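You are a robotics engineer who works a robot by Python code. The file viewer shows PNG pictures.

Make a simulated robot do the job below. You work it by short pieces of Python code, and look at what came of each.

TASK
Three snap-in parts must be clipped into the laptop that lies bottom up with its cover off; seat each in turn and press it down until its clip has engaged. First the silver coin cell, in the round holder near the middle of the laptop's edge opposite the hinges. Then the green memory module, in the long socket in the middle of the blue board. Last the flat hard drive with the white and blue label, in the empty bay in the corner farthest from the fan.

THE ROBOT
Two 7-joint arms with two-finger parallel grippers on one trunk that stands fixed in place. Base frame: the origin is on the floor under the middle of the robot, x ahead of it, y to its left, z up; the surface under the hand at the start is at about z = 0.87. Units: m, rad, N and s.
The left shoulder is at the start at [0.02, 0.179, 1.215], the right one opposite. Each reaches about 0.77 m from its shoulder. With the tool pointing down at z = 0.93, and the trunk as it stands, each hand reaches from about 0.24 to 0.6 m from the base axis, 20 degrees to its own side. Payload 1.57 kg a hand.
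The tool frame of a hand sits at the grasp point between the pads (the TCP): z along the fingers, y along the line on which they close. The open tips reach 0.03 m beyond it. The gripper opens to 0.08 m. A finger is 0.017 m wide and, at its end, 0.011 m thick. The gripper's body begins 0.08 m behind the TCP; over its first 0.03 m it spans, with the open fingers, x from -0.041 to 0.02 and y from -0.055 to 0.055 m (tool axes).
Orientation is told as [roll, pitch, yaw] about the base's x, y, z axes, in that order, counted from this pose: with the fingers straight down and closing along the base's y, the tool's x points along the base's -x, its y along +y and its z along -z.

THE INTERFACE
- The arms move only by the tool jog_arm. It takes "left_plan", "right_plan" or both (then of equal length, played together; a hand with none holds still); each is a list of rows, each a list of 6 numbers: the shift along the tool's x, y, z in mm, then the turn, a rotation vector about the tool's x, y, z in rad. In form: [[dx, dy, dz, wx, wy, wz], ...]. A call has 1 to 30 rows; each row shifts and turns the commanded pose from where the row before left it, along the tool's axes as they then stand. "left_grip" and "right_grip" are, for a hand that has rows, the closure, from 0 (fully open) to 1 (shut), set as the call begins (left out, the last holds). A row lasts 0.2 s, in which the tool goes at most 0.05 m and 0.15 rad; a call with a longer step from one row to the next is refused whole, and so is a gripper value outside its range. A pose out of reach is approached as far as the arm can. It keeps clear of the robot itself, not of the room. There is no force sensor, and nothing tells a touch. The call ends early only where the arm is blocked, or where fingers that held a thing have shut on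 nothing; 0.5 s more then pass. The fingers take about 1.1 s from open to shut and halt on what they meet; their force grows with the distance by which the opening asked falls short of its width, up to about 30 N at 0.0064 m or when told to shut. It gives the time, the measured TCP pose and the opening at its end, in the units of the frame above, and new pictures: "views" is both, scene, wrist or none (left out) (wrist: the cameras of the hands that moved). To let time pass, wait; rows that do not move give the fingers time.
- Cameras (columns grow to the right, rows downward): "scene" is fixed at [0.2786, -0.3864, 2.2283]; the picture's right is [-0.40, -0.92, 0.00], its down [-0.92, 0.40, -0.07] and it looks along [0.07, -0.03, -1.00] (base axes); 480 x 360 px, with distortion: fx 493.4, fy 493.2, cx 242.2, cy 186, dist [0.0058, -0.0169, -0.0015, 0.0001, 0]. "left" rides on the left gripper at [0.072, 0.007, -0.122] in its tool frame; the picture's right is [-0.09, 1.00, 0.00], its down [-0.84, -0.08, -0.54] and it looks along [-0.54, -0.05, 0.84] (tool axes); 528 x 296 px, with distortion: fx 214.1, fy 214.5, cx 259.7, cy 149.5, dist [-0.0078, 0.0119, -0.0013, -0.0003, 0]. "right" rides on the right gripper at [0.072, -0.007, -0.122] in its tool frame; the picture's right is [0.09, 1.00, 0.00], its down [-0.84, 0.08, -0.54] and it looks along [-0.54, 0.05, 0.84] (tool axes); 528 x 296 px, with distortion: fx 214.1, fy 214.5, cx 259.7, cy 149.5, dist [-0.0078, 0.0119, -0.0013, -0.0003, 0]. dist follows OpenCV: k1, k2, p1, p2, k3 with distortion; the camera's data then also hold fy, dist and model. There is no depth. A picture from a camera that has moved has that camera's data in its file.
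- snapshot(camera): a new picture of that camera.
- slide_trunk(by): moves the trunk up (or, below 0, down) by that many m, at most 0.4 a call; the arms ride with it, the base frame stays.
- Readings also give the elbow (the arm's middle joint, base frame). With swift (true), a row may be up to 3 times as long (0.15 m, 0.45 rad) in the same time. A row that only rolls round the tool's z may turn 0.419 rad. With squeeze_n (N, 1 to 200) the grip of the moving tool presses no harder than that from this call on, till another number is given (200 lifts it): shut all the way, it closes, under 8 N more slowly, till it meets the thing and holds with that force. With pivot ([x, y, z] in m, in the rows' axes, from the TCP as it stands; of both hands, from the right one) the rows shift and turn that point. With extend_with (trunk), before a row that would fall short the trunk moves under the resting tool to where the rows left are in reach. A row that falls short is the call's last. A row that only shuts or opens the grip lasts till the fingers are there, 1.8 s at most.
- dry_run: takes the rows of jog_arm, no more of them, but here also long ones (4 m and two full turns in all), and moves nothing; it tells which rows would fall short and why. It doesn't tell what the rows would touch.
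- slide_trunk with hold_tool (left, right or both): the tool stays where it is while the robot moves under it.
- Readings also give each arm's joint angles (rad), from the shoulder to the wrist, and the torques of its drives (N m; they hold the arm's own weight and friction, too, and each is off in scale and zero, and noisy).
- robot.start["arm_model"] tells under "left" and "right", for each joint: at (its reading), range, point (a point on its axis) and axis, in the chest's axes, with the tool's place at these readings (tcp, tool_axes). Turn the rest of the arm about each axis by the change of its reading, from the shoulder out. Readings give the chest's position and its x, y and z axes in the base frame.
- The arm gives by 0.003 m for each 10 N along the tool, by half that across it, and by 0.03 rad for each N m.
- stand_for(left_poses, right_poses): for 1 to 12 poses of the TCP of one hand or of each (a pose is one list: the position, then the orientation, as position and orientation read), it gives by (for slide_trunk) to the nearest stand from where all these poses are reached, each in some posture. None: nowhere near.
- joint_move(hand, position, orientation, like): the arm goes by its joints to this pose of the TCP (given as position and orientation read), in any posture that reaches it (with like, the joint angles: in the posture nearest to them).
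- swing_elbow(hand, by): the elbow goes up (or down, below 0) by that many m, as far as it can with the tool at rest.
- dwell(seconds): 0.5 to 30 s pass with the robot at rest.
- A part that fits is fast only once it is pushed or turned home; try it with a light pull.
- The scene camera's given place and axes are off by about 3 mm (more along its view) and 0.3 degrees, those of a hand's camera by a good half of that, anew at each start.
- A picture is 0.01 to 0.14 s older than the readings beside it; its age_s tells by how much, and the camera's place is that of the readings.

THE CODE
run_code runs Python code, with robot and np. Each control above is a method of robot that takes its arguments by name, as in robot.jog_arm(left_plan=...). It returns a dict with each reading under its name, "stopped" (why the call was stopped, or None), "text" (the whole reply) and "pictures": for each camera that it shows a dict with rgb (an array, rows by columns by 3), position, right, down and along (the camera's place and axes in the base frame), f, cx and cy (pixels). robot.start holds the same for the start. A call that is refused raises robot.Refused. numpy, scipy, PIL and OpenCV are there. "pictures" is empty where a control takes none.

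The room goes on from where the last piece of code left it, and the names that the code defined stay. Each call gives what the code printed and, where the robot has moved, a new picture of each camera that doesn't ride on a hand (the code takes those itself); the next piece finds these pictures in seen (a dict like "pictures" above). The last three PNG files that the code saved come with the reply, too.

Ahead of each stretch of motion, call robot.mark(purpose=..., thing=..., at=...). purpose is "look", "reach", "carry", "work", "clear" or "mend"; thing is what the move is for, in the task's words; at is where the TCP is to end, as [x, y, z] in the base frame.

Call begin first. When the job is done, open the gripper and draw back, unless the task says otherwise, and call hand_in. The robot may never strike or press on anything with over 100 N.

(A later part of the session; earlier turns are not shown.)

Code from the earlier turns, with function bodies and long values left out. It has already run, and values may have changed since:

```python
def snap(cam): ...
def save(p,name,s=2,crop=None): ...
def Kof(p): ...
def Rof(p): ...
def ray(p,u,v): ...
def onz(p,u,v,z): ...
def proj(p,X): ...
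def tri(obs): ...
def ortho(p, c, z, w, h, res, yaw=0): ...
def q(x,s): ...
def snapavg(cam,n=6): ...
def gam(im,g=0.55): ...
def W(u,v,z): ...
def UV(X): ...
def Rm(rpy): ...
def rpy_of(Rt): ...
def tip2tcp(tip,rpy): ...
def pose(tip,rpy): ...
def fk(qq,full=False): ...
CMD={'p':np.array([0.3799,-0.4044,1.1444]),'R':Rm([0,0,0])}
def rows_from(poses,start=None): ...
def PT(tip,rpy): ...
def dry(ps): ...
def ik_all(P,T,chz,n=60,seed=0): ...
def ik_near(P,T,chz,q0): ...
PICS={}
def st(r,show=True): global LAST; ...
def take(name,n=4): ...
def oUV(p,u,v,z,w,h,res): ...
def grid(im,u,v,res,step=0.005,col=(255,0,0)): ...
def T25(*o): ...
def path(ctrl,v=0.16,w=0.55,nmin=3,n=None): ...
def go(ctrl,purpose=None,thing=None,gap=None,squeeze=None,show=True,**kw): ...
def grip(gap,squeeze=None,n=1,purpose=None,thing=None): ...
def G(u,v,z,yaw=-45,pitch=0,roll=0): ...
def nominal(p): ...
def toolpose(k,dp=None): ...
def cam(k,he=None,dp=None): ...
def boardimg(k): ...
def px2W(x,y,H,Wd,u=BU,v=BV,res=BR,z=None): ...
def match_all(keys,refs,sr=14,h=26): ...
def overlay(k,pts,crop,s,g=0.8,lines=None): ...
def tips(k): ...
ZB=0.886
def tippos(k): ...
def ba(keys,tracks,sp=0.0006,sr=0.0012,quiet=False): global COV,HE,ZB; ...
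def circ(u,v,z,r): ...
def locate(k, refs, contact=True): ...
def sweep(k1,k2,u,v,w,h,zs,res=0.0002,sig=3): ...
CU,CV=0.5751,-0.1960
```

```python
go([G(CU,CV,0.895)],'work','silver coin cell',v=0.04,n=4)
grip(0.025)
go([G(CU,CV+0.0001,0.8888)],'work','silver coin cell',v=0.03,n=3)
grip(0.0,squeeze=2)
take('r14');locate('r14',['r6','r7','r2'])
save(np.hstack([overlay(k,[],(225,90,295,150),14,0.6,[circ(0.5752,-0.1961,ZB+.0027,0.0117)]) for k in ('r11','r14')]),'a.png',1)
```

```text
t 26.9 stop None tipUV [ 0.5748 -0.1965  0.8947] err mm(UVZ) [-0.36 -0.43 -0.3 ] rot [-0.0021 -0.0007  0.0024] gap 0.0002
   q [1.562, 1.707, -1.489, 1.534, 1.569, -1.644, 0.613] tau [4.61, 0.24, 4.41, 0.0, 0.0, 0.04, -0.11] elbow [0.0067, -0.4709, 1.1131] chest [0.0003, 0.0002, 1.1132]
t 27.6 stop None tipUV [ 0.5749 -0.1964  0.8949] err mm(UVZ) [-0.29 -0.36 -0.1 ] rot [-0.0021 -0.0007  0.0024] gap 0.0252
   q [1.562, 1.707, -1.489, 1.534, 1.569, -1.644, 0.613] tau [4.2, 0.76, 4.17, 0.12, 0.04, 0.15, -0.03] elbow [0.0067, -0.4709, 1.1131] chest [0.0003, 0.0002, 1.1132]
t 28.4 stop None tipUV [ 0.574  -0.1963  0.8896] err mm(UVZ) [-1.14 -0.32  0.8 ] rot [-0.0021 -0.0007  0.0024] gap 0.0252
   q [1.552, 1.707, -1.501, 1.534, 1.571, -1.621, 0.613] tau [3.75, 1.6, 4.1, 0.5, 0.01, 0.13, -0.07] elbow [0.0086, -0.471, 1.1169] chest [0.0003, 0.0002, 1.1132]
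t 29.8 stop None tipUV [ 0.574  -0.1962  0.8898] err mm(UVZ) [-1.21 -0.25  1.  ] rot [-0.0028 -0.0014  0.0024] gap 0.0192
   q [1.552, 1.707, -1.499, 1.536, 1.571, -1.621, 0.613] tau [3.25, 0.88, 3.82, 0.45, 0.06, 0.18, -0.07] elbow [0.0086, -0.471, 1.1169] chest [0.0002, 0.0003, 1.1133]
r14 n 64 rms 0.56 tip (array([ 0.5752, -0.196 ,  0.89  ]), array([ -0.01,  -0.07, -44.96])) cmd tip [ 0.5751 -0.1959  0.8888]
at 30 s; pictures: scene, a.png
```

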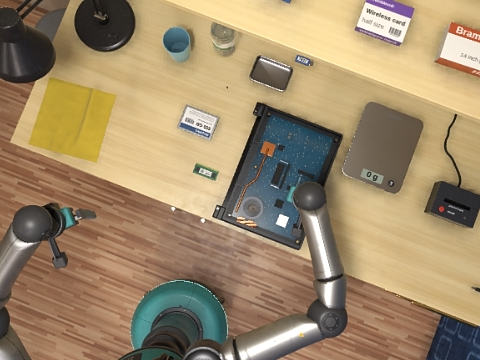

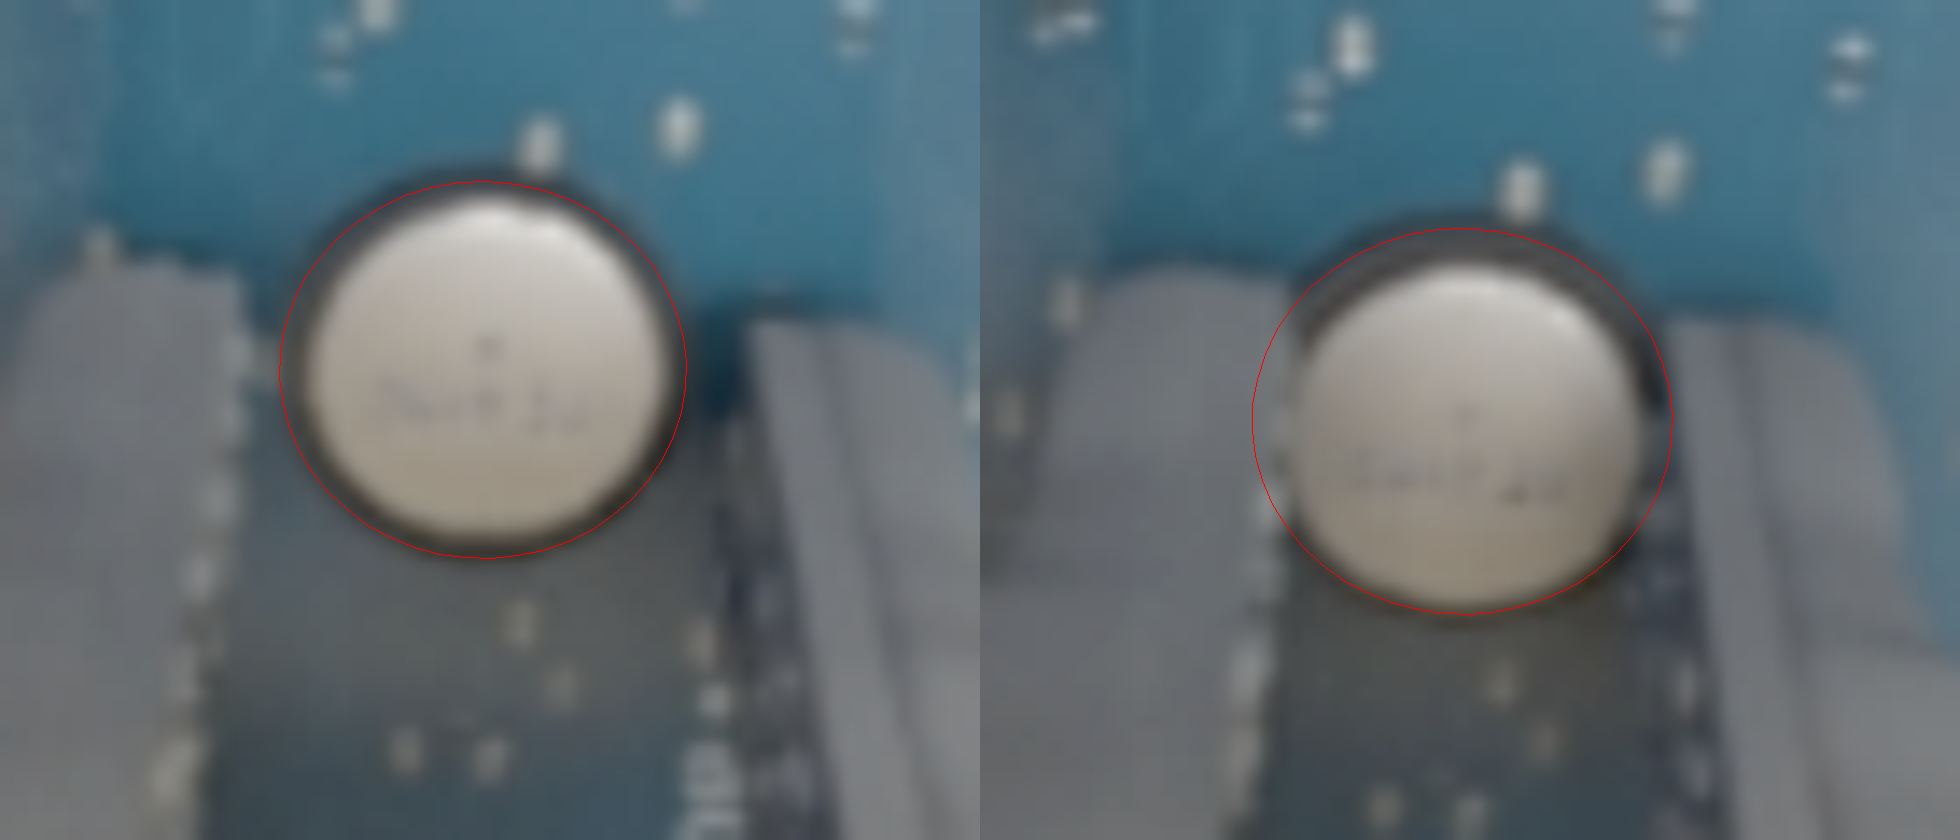

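```python
go([G(CU,CV+0.0001,0.8965)],'work','silver coin cell',gap=0.0155,v=0.02,n=5)
take('r15');locate('r15',['r6','r7','r2'])
save(np.hstack([overlay(k,[],(225,90,295,150),14,0.6,[circ(0.5752,-0.1961,ZB+.0027,0.0117)]) for k in ('r14','r15')]),'a.png',1)
```

```text
time: 31.0
left_position: [0.4354, -0.0217, 1.0914]
left_orientation: [-0.001, 0.002, -0.002]
left_finger_gap: 0.0801
left_joint angles: [1.812, 0.119, -1.253, 1.176, 1.672, -1.977, 1.119]
left_joint torques: [13.96, 2.33, 6.74, -0.47, 0.04, 0.2, -0.15]
left_elbow: [0.3006, 0.1895, 1.1909]
right_position: [0.267, -0.546, 0.9265]
right_orientation: [-0.001, -0.002, -0.783]
right_finger_gap: 0.0138
right_joint angles: [1.557, 1.707, -1.482, 1.534, 1.571, -1.646, 0.613]
right_joint torques: [4.42, 0.18, 4.05, 0.11, 0.02, 0.11, -0.07]
right_elbow: [0.0095, -0.4736, 1.1146]
right joints allow a turn about the tool's z of: [2.269, -3.491]
trunk travel left (down, up): [-0.167, 0.403]
chest position: [0.0003, 0.0002, 1.1132]
chest axes: [[1.0, 0.0, 0.0], [0.0, 1.0, 0.0], [0.0, 0.0, 1.0]]
stopped in row 5 (right hand): the held thing left the tool; the commanded pose is now the measured one
t 31.0 stop stopped in row 5 (right hand): the held thing left the tool; the commanded pose is now the measured one tipUV [ 0.5749 -0.1973  0.8965] err mm(UVZ) [-0.22 -1.38  0.  ] rot [-0.0021 -0.0007  0.0024] gap 0.0138
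   q [1.557, 1.707, -1.482, 1.534, 1.571, -1.646, 0.613] tau [4.42, 0.18, 4.05, 0.11, 0.02, 0.11, -0.07] elbow [0.0095, -0.4736, 1.1146] chest [0.0003, 0.0002, 1.1132]
r15 n 63 rms 0.49 tip (array([ 0.5749, -0.1962,  0.8962]), array([ -0.01,  -0.04, -44.96])) cmd tip [ 0.5751 -0.1959  0.8965]
at 31 s; pictures: scene, a.png
```

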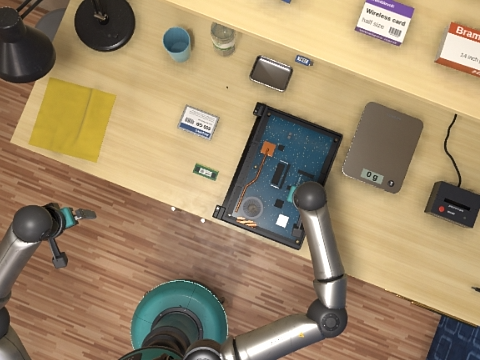

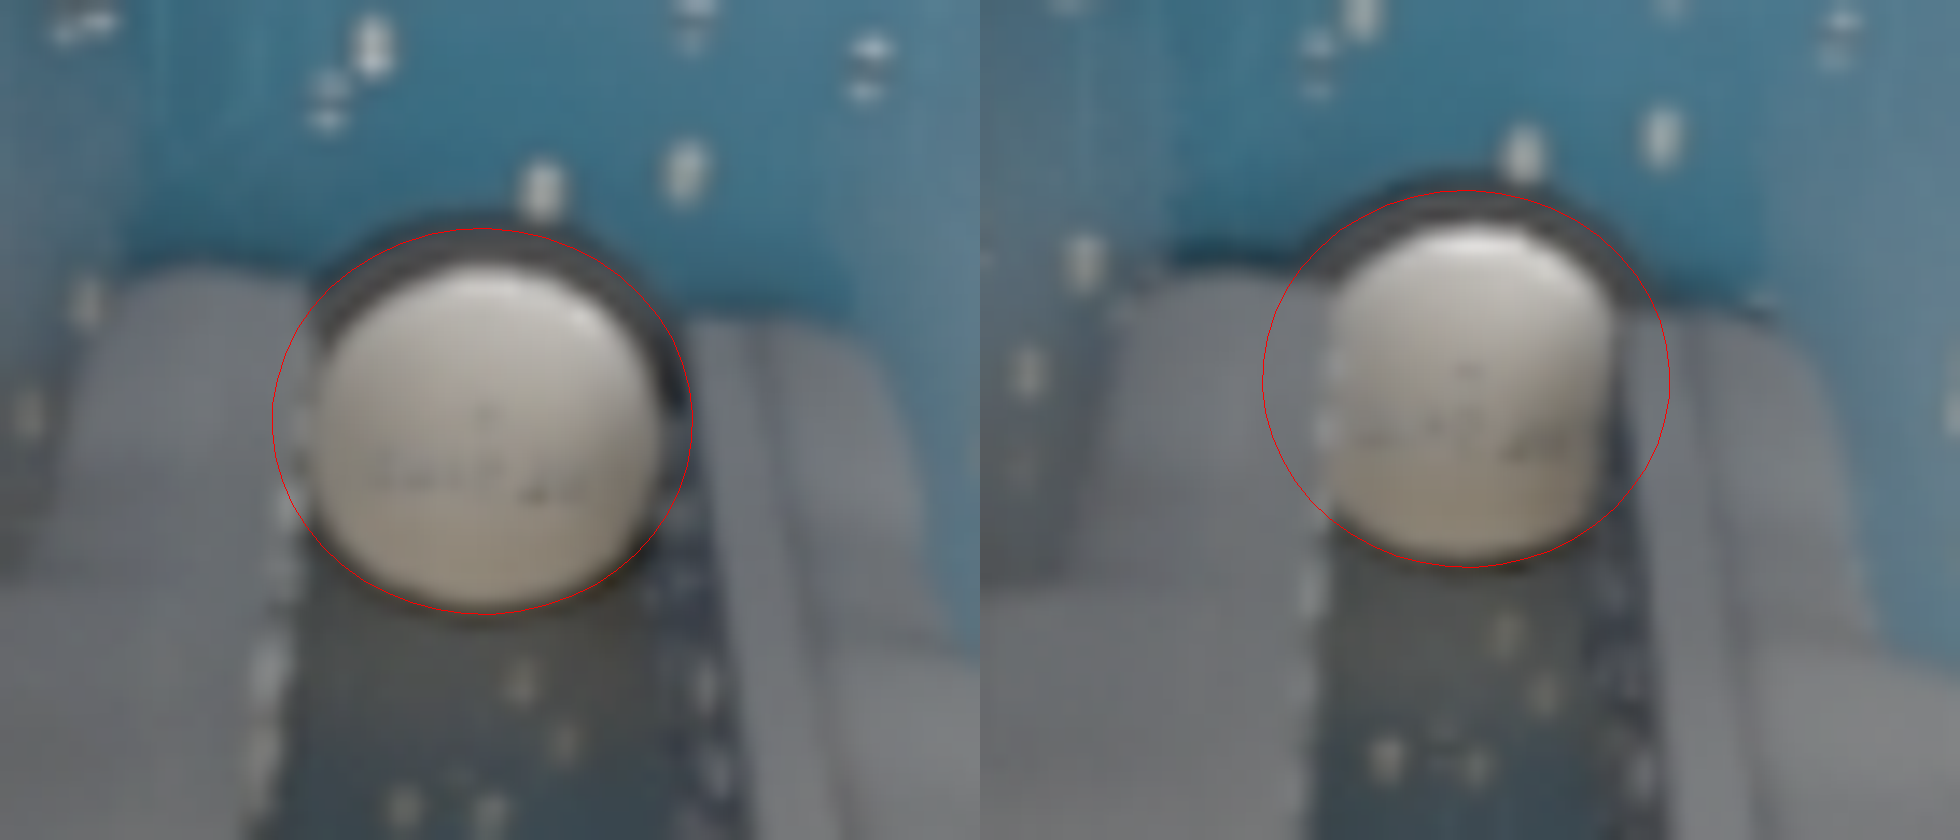

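```python
CMD['p'],CMD['R']=toolpose('r15')
print(UV(CMD['p']),rpy_of(CMD['R']))
for nm,z in (('a.png',ZB),('b.png',ZB+0.004)):
    save(np.hstack([grid(gam(oUV(cam(k),0.626,-0.125,z,0.05,0.095,0.0001),0.55),0.626,-0.125,0.0001) for k in ('r0','r2','r6','r10')]),nm,1)
```

```text
[ 0.5749 -0.1962  0.9262] [-0.0001 -0.0008 -0.7847]
at 31 s; pictures: a.png, b.png
```

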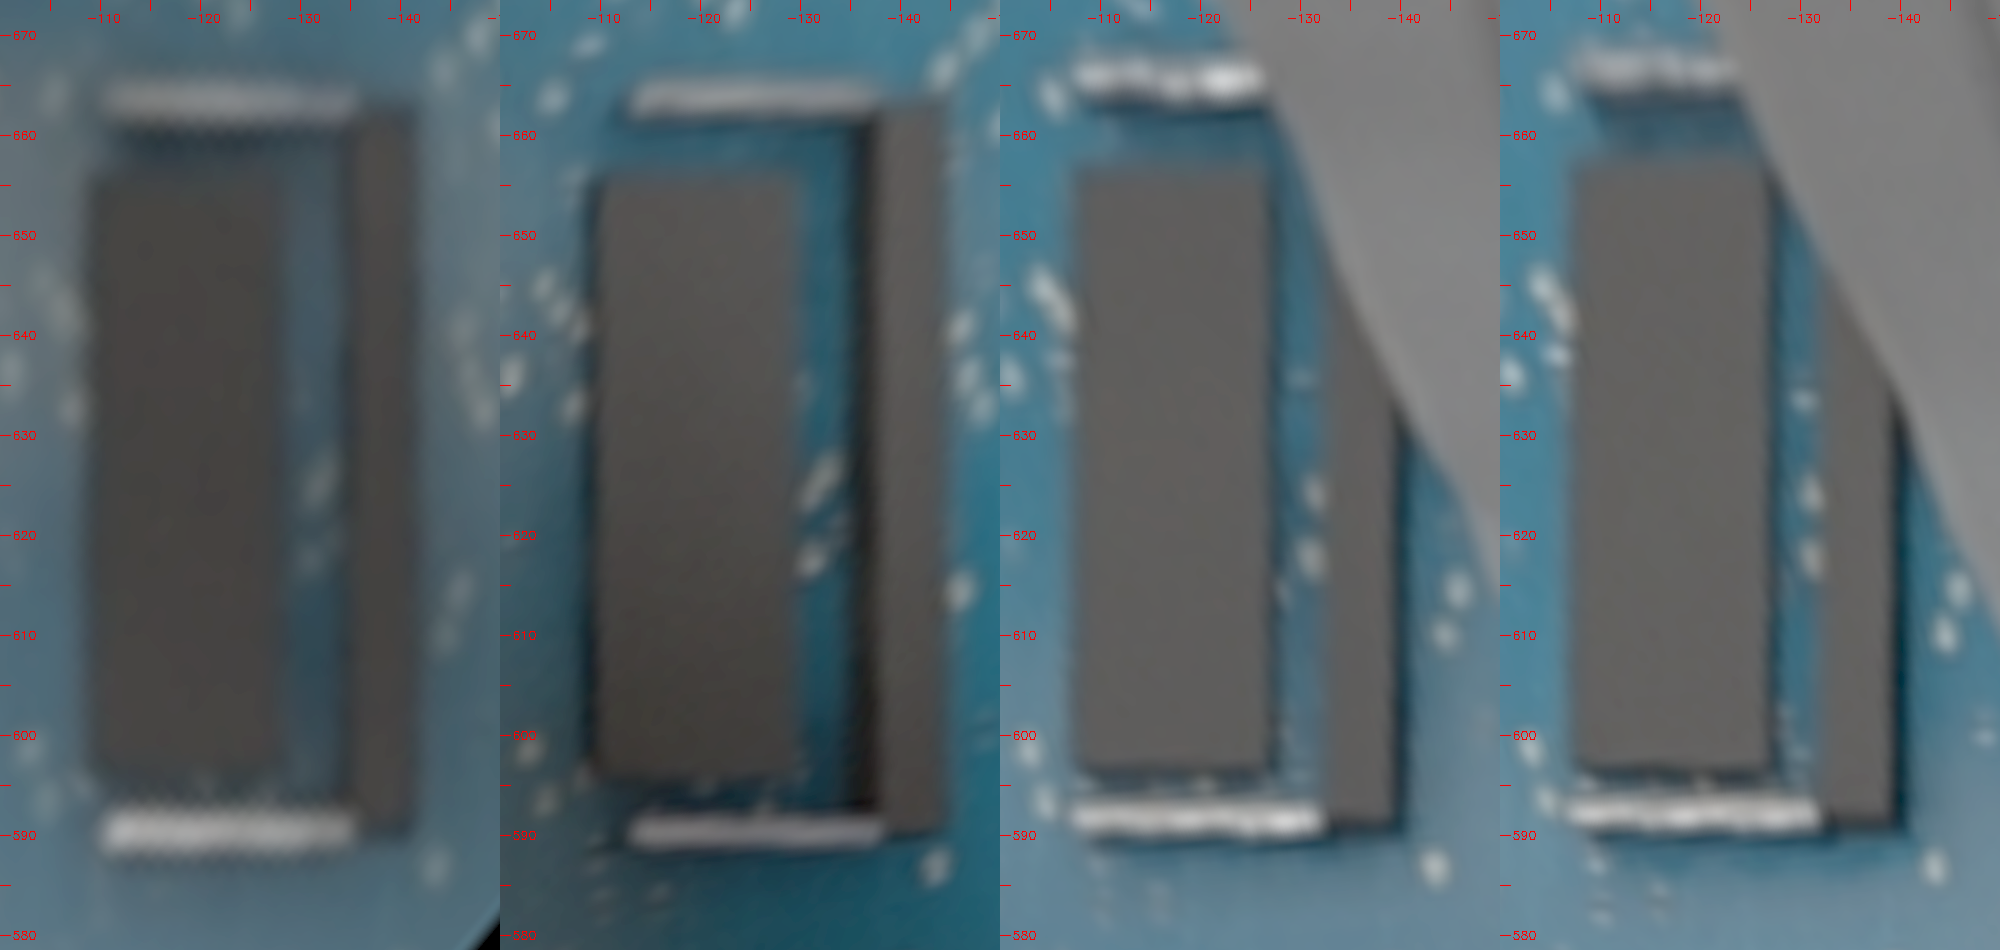

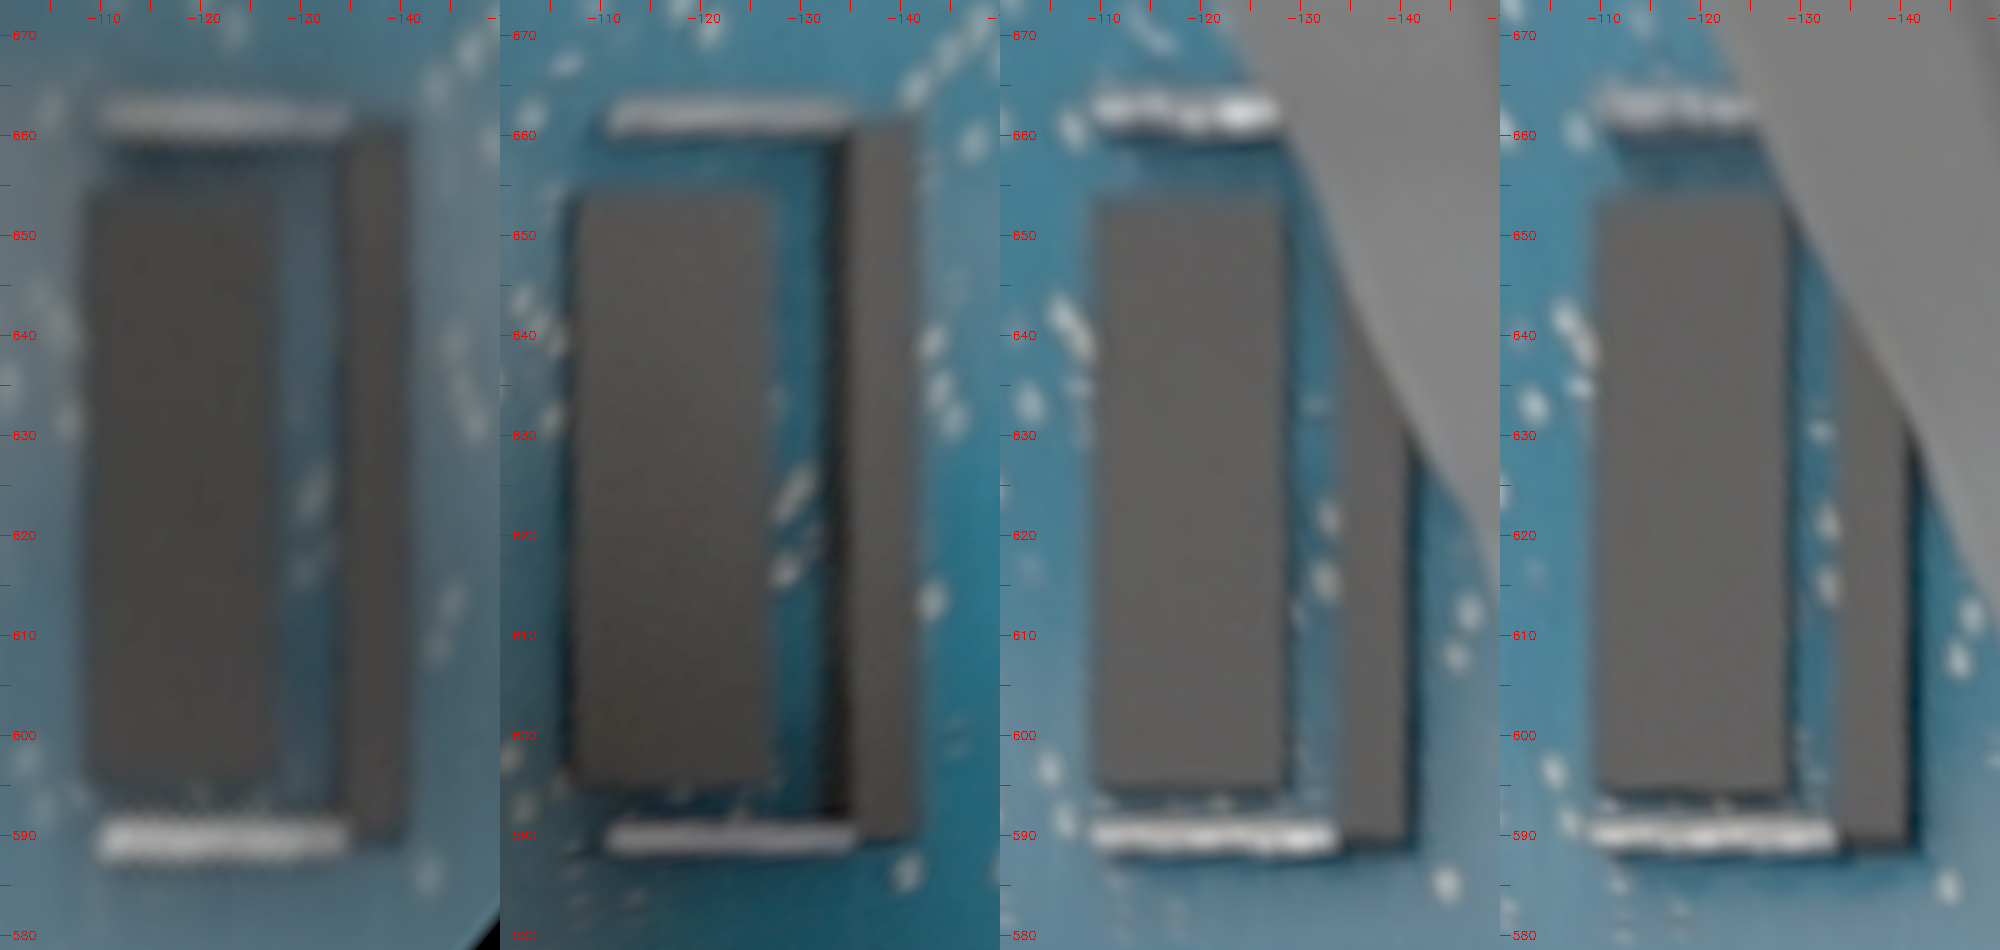

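```python
print(dry([G(0.575,-0.196,0.95),G(0.5604,0.0701,0.95),G(0.5604,0.0701,0.87),G(0.5604,0.0701,0.95),G(0.6253,-0.1183,0.95,-135),G(0.6253,-0.1183,0.875,-135)]))
go([G(0.575,-0.196,0.95),G(0.567,-0.06,0.96),G(0.5604,0.0701,0.95),G(0.5604,0.0701,0.895)],'reach','green memory module',gap=0.08,squeeze=200)
p=take('m0');locate('m0',['r6','r3','r2','r0'],False);save(p,'r.png',2.5)
save(np.vstack([grid(oUV(cam(k),0.5604,0.0701,0.871,0.11,0.05,0.0001),0.5604,0.0701,0.0001) for k in ('r2','m0')]),'b.png',1)
```

```text
every row is in reach
t 34.1 stop None tipUV [0.561  0.0701 0.8943] err mm(UVZ) [ 0.55 -0.03 -0.7 ] rot [-0.0007 -0.0021  0.0024] gap 0.08
   q [1.51, 1.061, -1.407, 1.445, 1.527, -1.676, 1.164] tau [11.4, 1.34, 4.07, 0.43, 0.02, 0.18, -0.07] elbow [0.1852, -0.4224, 1.108] chest [-0.0009, -0.0003, 1.1132]
m0 n 46 rms 0.64 tip (array([0.5603, 0.0702, 0.8946]), array([  0.07,  -0.02, -44.98])) cmd tip [0.5604 0.0701 0.895 ]
at 34 s; pictures: scene, r.png, b.png
```

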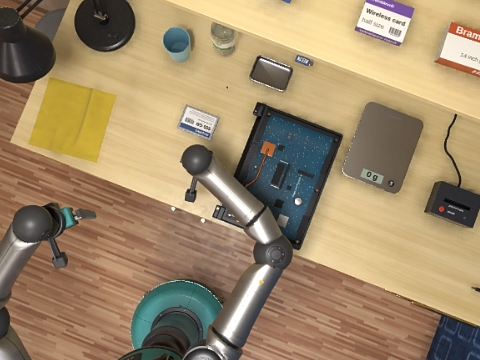

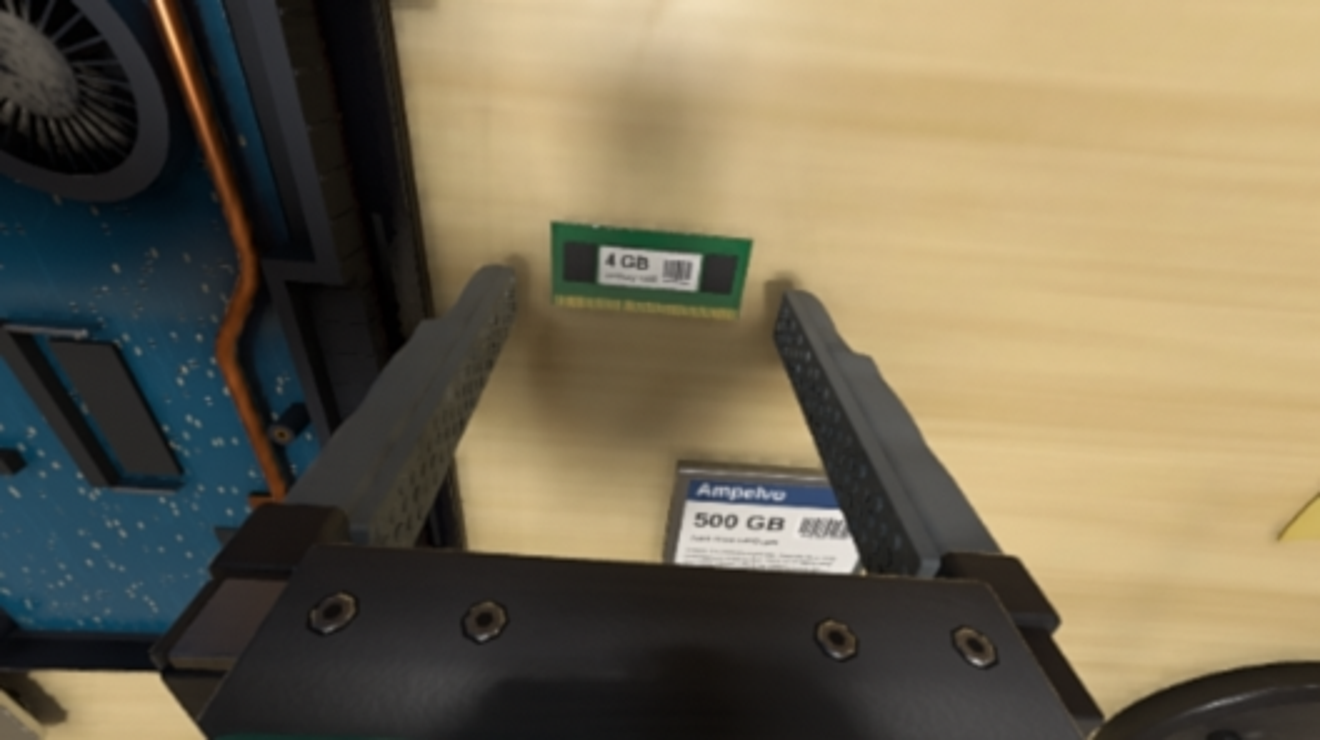

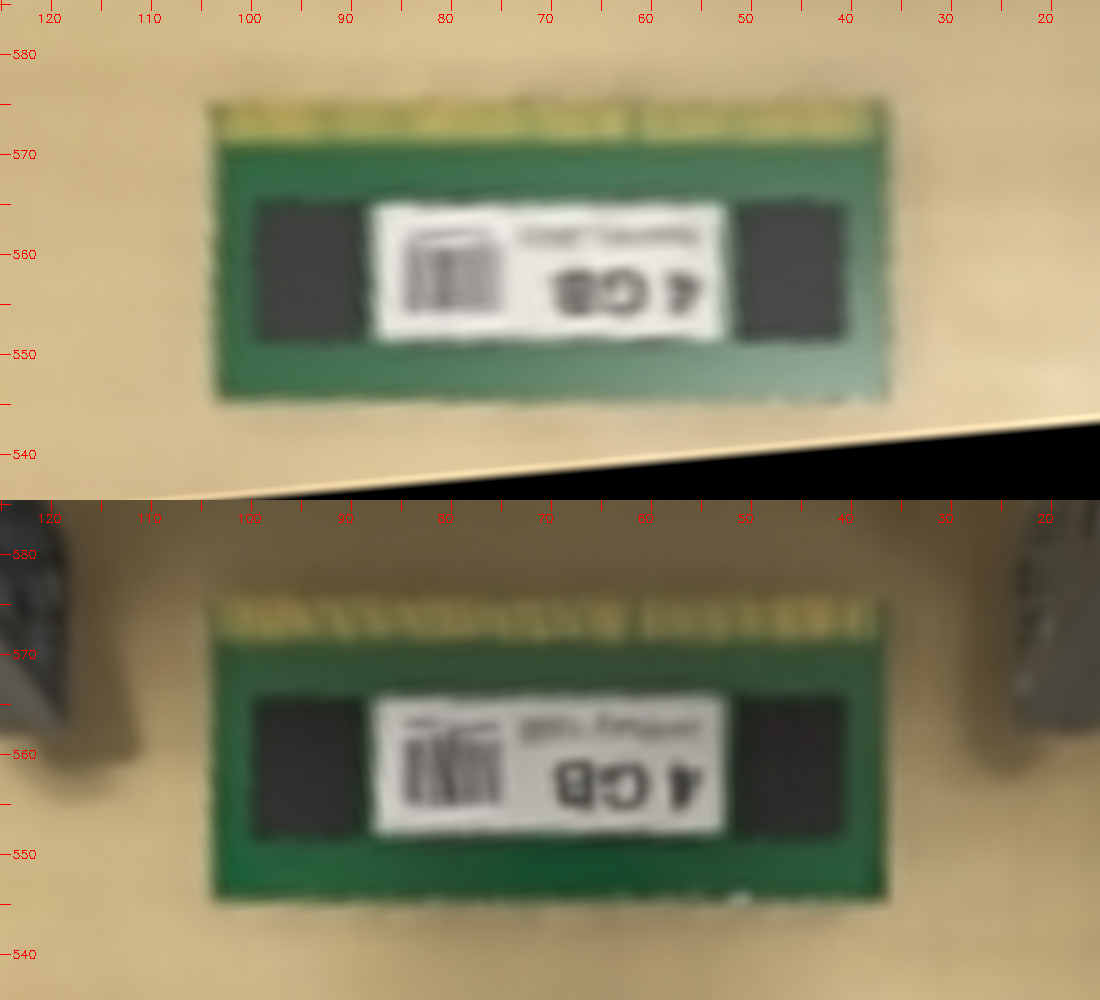

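```python
go([G(0.5603,0.0700,0.8698)],'reach','green memory module',v=0.05)
grip(0.0,squeeze=200)
take('m1');locate('m1',['m0','r3','r2'])
save(grid(oUV(cam('m1'),0.5604,0.0701,0.871,0.11,0.05,0.0001),0.5604,0.0701,0.0001),'b.png',1)
```

```text
t 35.3 stop None tipUV [0.5615 0.0696 0.8701] err mm(UVZ) [ 1.14 -0.42  0.3 ] rot [-0.0014 -0.0028  0.0024] gap 0.0799
   q [1.457, 1.063, -1.415, 1.447, 1.51, -1.618, 1.164] tau [11.32, 1.11, 3.46, 0.03, -0.04, 0.01, -0.03] elbow [0.1838, -0.4194, 1.0994] chest [-0.0009, -0.0002, 1.1132]
t 36.3 stop None tipUV [0.5597 0.0717 0.8692] err mm(UVZ) [-0.7  1.7 -0.6] rot [-0.0028 -0.0014  0.0024] gap 0.0666
   q [1.459, 1.059, -1.415, 1.447, 1.508, -1.62, 1.166] tau [11.37, 1.49, 3.94, 0.53, 0.0, 0.13, -0.08] elbow [0.1841, -0.4178, 1.0955] chest [-0.0008, -0.0003, 1.1132]
m1 n 39 rms 0.49 tip (array([0.5602, 0.0707, 0.8698]), array([ -0.02,  -0.09, -44.96])) cmd tip [0.5603 0.07   0.8698]
at 36 s; pictures: scene, b.png
```

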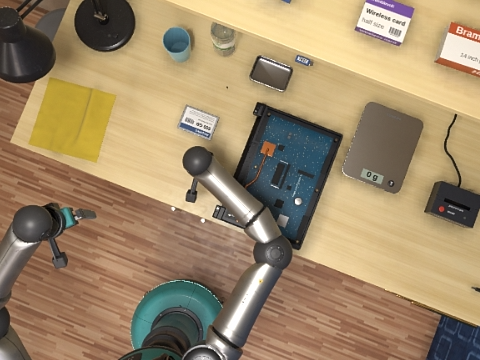

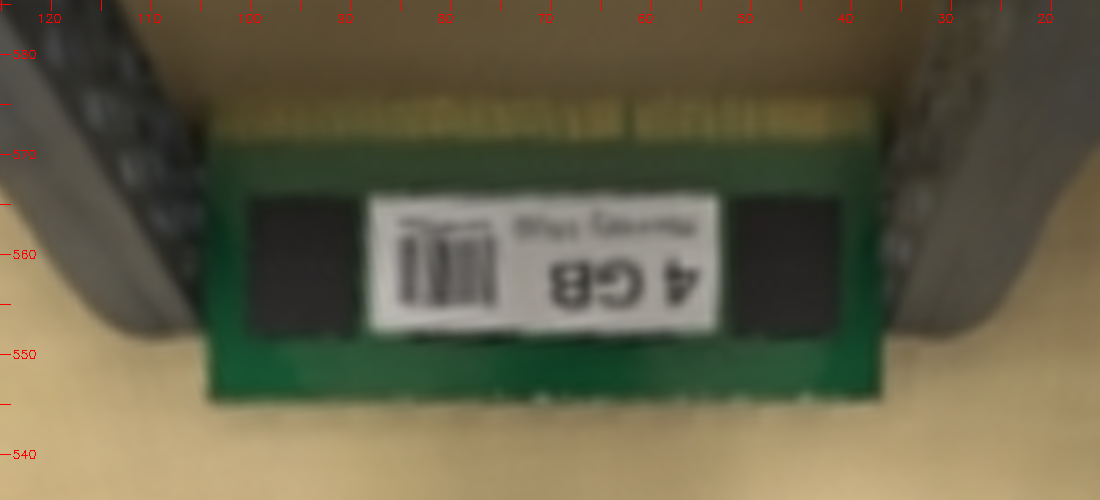

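```python
go([G(0.5603,0.07,0.95),G(0.595,-0.03,0.965,-90),G(0.6253,-0.1183,0.955,-135),G(0.6253,-0.1183,0.94,-135)],'carry','green memory module',w=0.7)
p=take('m2');locate('m2',['r6','r3','r2','r0'],False);save(gam(p['rgb'],0.7),'r.png',3)
ks=['r0','r1','r2','r3','r6','r10','m0','m2']
tr=match_all(ks,['m2','r6','r3','r2']);ba(ks,tr)
for k in ks: print(k,tippos(k),'cmd',UV(PICS[k]['cmd'][0]),'meas',UV(PICS[k]['meas'][0]))
tp=tippos('m2')[0]
save(np.hstack([grid(gam(oUV(cam(k),0.626,-0.12,z,0.05,0.095,0.0001),0.55),0.626,-0.12,0.0001) for k,z in (('r2',ZB+.0052),('r6',ZB+.0052),('m2',ZB+.0052),('m2',tp[2]+0.0012))]),'b.png',1)
```

```text
t 39.8 stop None tipUV [ 0.6257 -0.1195  0.9404] err mm(UVZ) [ 0.42 -1.27  0.4 ] rot [ 0.0028 -0.0028 -0.0048] gap 0.0666
   q [1.541, 1.379, -1.297, 1.243, 1.487, -1.798, 2.213] tau [7.46, 0.62, 3.66, 0.7, 0.01, 0.18, -0.03] elbow [0.1034, -0.4599, 1.1207] chest [-0.0009, -0.0008, 1.1165]
m2 n 69 rms 0.78 tip (array([ 0.626 , -0.1187,  0.9398]), array([   0.12,    0.06, -134.9 ])) cmd tip [ 0.6253 -0.1183  0.94  ]
n 149 {'r0': 76, 'r1': 87, 'r2': 87, 'r3': 59, 'r6': 74, 'r10': 63, 'm0': 49, 'm2': 85} rms 0.49
HE [-0.6781  0.8435 -0.2031 -0.6248 -1.5194  1.1834] ZB 0.88688 sd [0.3707 0.3089 0.9552 0.6041 0.5956 1.7059 1.027 ]
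r0 (array([ 0.5547, -0.0171,  1.1142]), array([-0.01,  0.  , -0.01])) cmd [ 0.5546 -0.0173  1.1444] meas [ 0.5543 -0.0175  1.1443]
r1 (array([0.6218, 0.0353, 1.0792]), array([  0.05,   0.17, -45.02])) cmd [0.6223 0.0354 1.11  ] meas [0.621  0.0351 1.1093]
r2 (array([0.6222, 0.0355, 0.9816]), array([ -0.07,  -0.04, -45.05])) cmd [0.6223 0.0354 1.01  ] meas [0.622  0.0356 1.0106]
r3 (array([0.6474, 0.0491, 0.8948]), array([ -0.09,   0.07, -45.01])) cmd [0.648 0.049 0.925] meas [0.6478 0.0489 0.9246]
r6 (array([ 0.576 , -0.1955,  0.9304]), array([  0.02,  -0.05, -45.01])) cmd [ 0.5758 -0.196   0.96  ] meas [ 0.5758 -0.1944  0.9612]
r10 (array([ 0.5737, -0.196 ,  0.9028]), array([ -0.02,  -0.05, -45.02])) cmd [ 0.5742 -0.1961  0.933 ] meas [ 0.5731 -0.1969  0.9338]
m0 (array([0.5603, 0.0701, 0.8947]), array([  0.03,  -0.02, -45.  ])) cmd [0.5604 0.0701 0.925 ] meas [0.5609 0.0701 0.9243]
m2 (array([ 0.6257, -0.1189,  0.9399]), array([   0.04,    0.13, -134.91])) cmd [ 0.6253 -0.1183  0.97  ] meas [ 0.6257 -0.1196  0.9704]
at 40 s; pictures: scene, r.png, b.png
```

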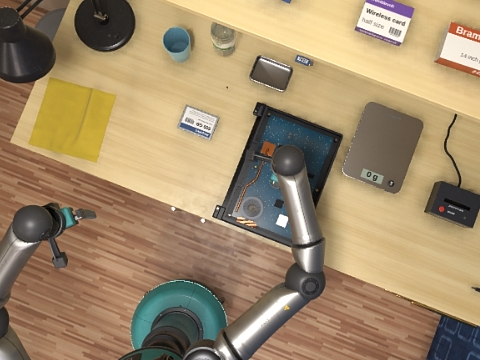

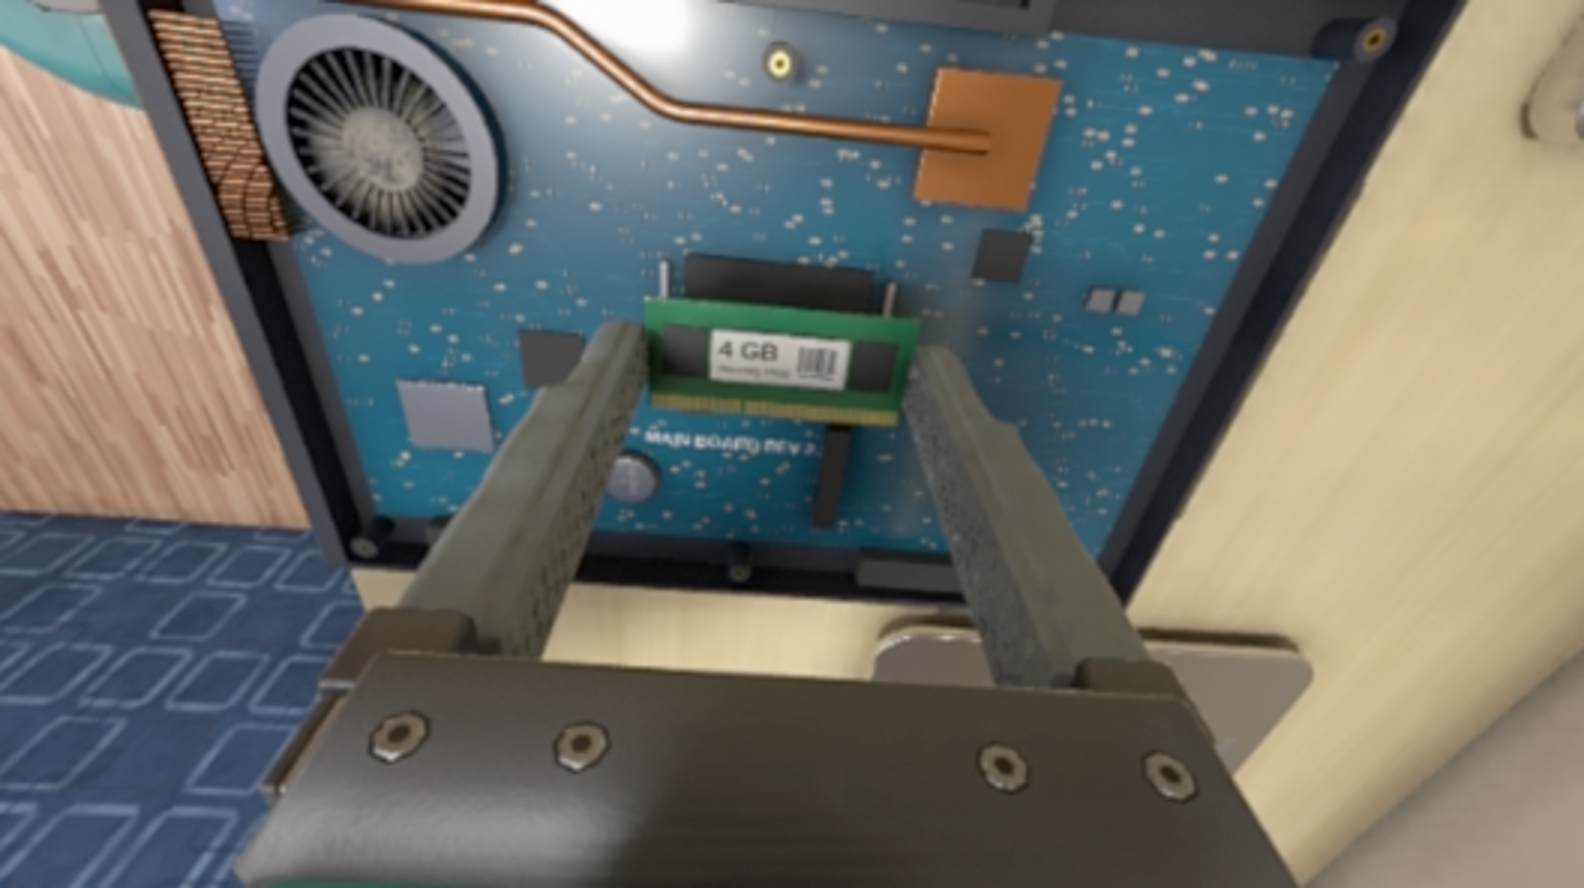

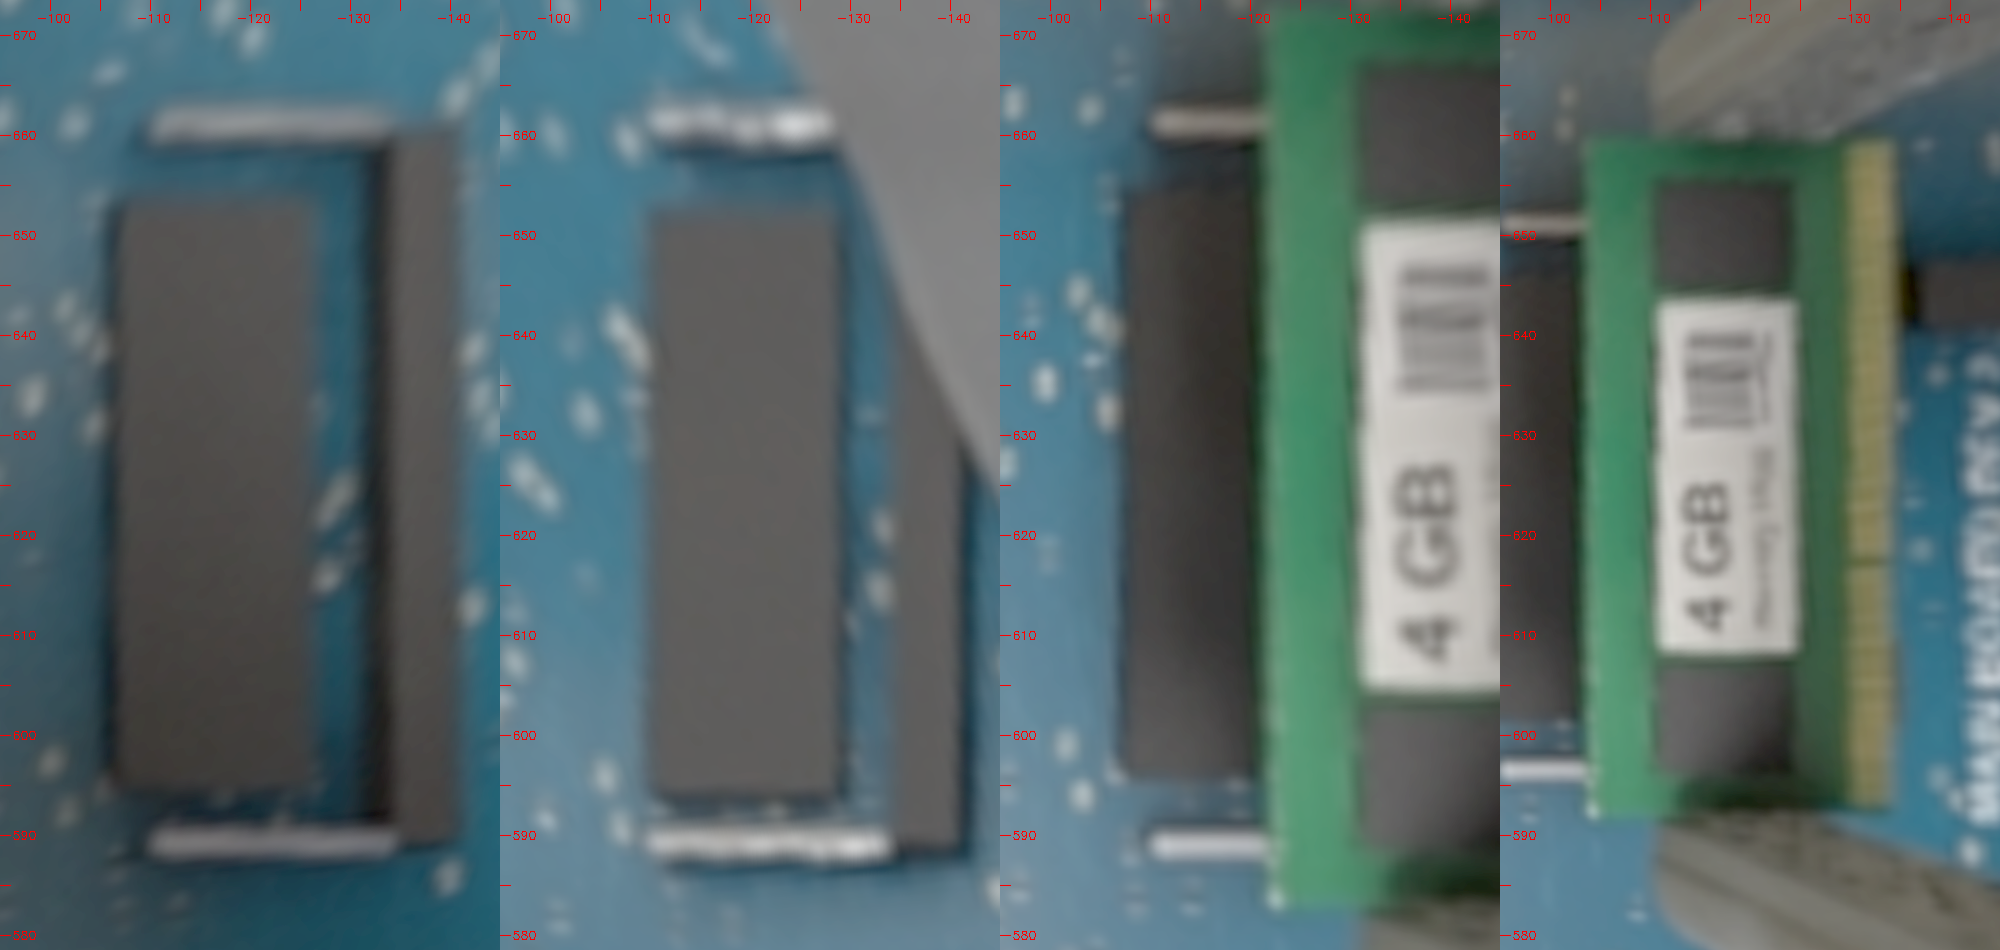

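```python
MU,MV=0.6248,-0.1179
go([G(MU,MV,0.91,-135),G(MU,MV,0.8885,-135)],'carry','green memory module',v=0.04)
take('m3');locate('m3',['m2','r6','r2'])
def sock(ks_,z):
    save(np.hstack([grid(gam(oUV(cam(k),0.626,-0.12,z,0.06,0.095,0.0001),0.6),0.626,-0.12,0.0001) for k in ks_]),'b.png',1)
sock(['r2','m3'],0.8905)
```

```text
t 41.7 stop None tipUV [ 0.6256 -0.118   0.8898] err mm(UVZ) [ 0.71 -0.19  1.3 ] rot [-0.     -0.0028 -0.0028] gap 0.0666
   q [1.417, 1.401, -1.333, 1.272, 1.522, -1.646, 2.222] tau [5.4, 1.39, 2.97, 0.46, 0.12, 0.14, -0.04] elbow [0.0965, -0.462, 1.1129] chest [-0.0012, -0.0005, 1.1166]
m3 n 96 rms 0.69 tip (array([ 0.6249, -0.1179,  0.8899]), array([   0.04,    0.13, -135.08])) cmd tip [ 0.6248 -0.1179  0.8885]
at 42 s; pictures: scene, b.png
```

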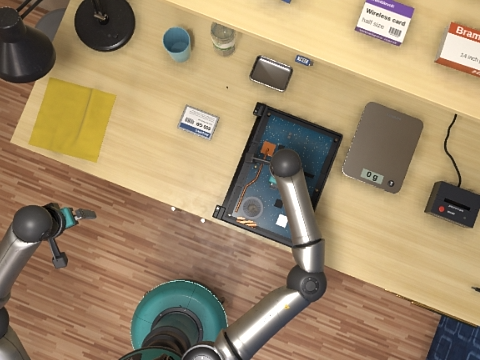

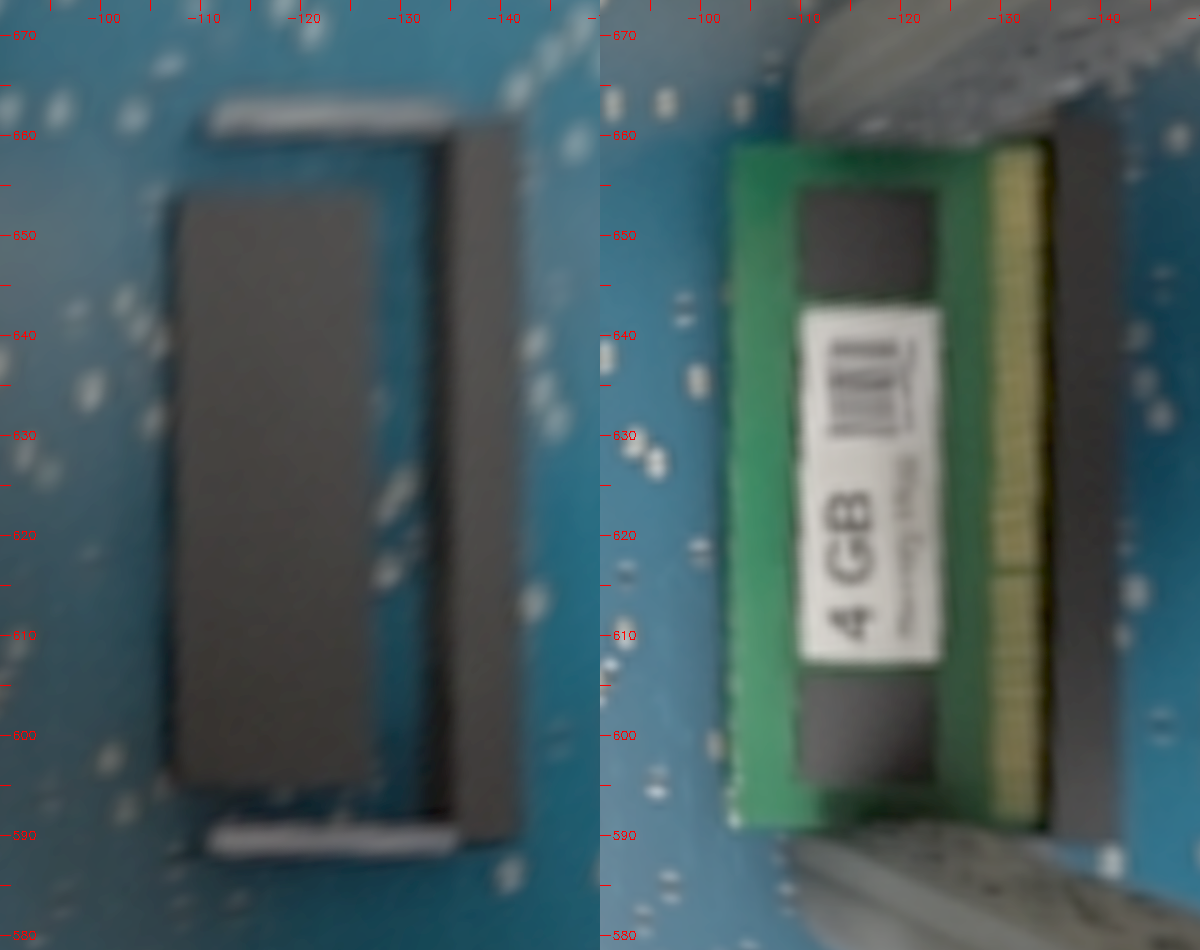

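```python
go([G(MU,MV,0.8805,-135)],'work','green memory module',v=0.02,n=5)
take('m4');locate('m4',['m2','m3','r6'])
sock(['m3','m4'],0.8905)
```

```text
t 42.8 stop None tipUV [ 0.6256 -0.118   0.8896] err mm(UVZ) [ 0.64 -0.26  9.1 ] rot [-0.0007 -0.0092 -0.0028] gap 0.0666
   q [1.412, 1.405, -1.33, 1.272, 1.524, -1.635, 2.22] tau [0.42, 0.34, 0.12, 0.88, 0.32, 0.54, 0.02] elbow [0.092, -0.4641, 1.1115] chest [-0.0017, 0.0011, 1.1167]
m4 n 99 rms 0.51 tip (array([ 0.6249, -0.118 ,  0.8899]), array([   0.23,    0.26, -135.11])) cmd tip [ 0.6248 -0.1179  0.8805]
at 43 s; pictures: scene, b.png
```

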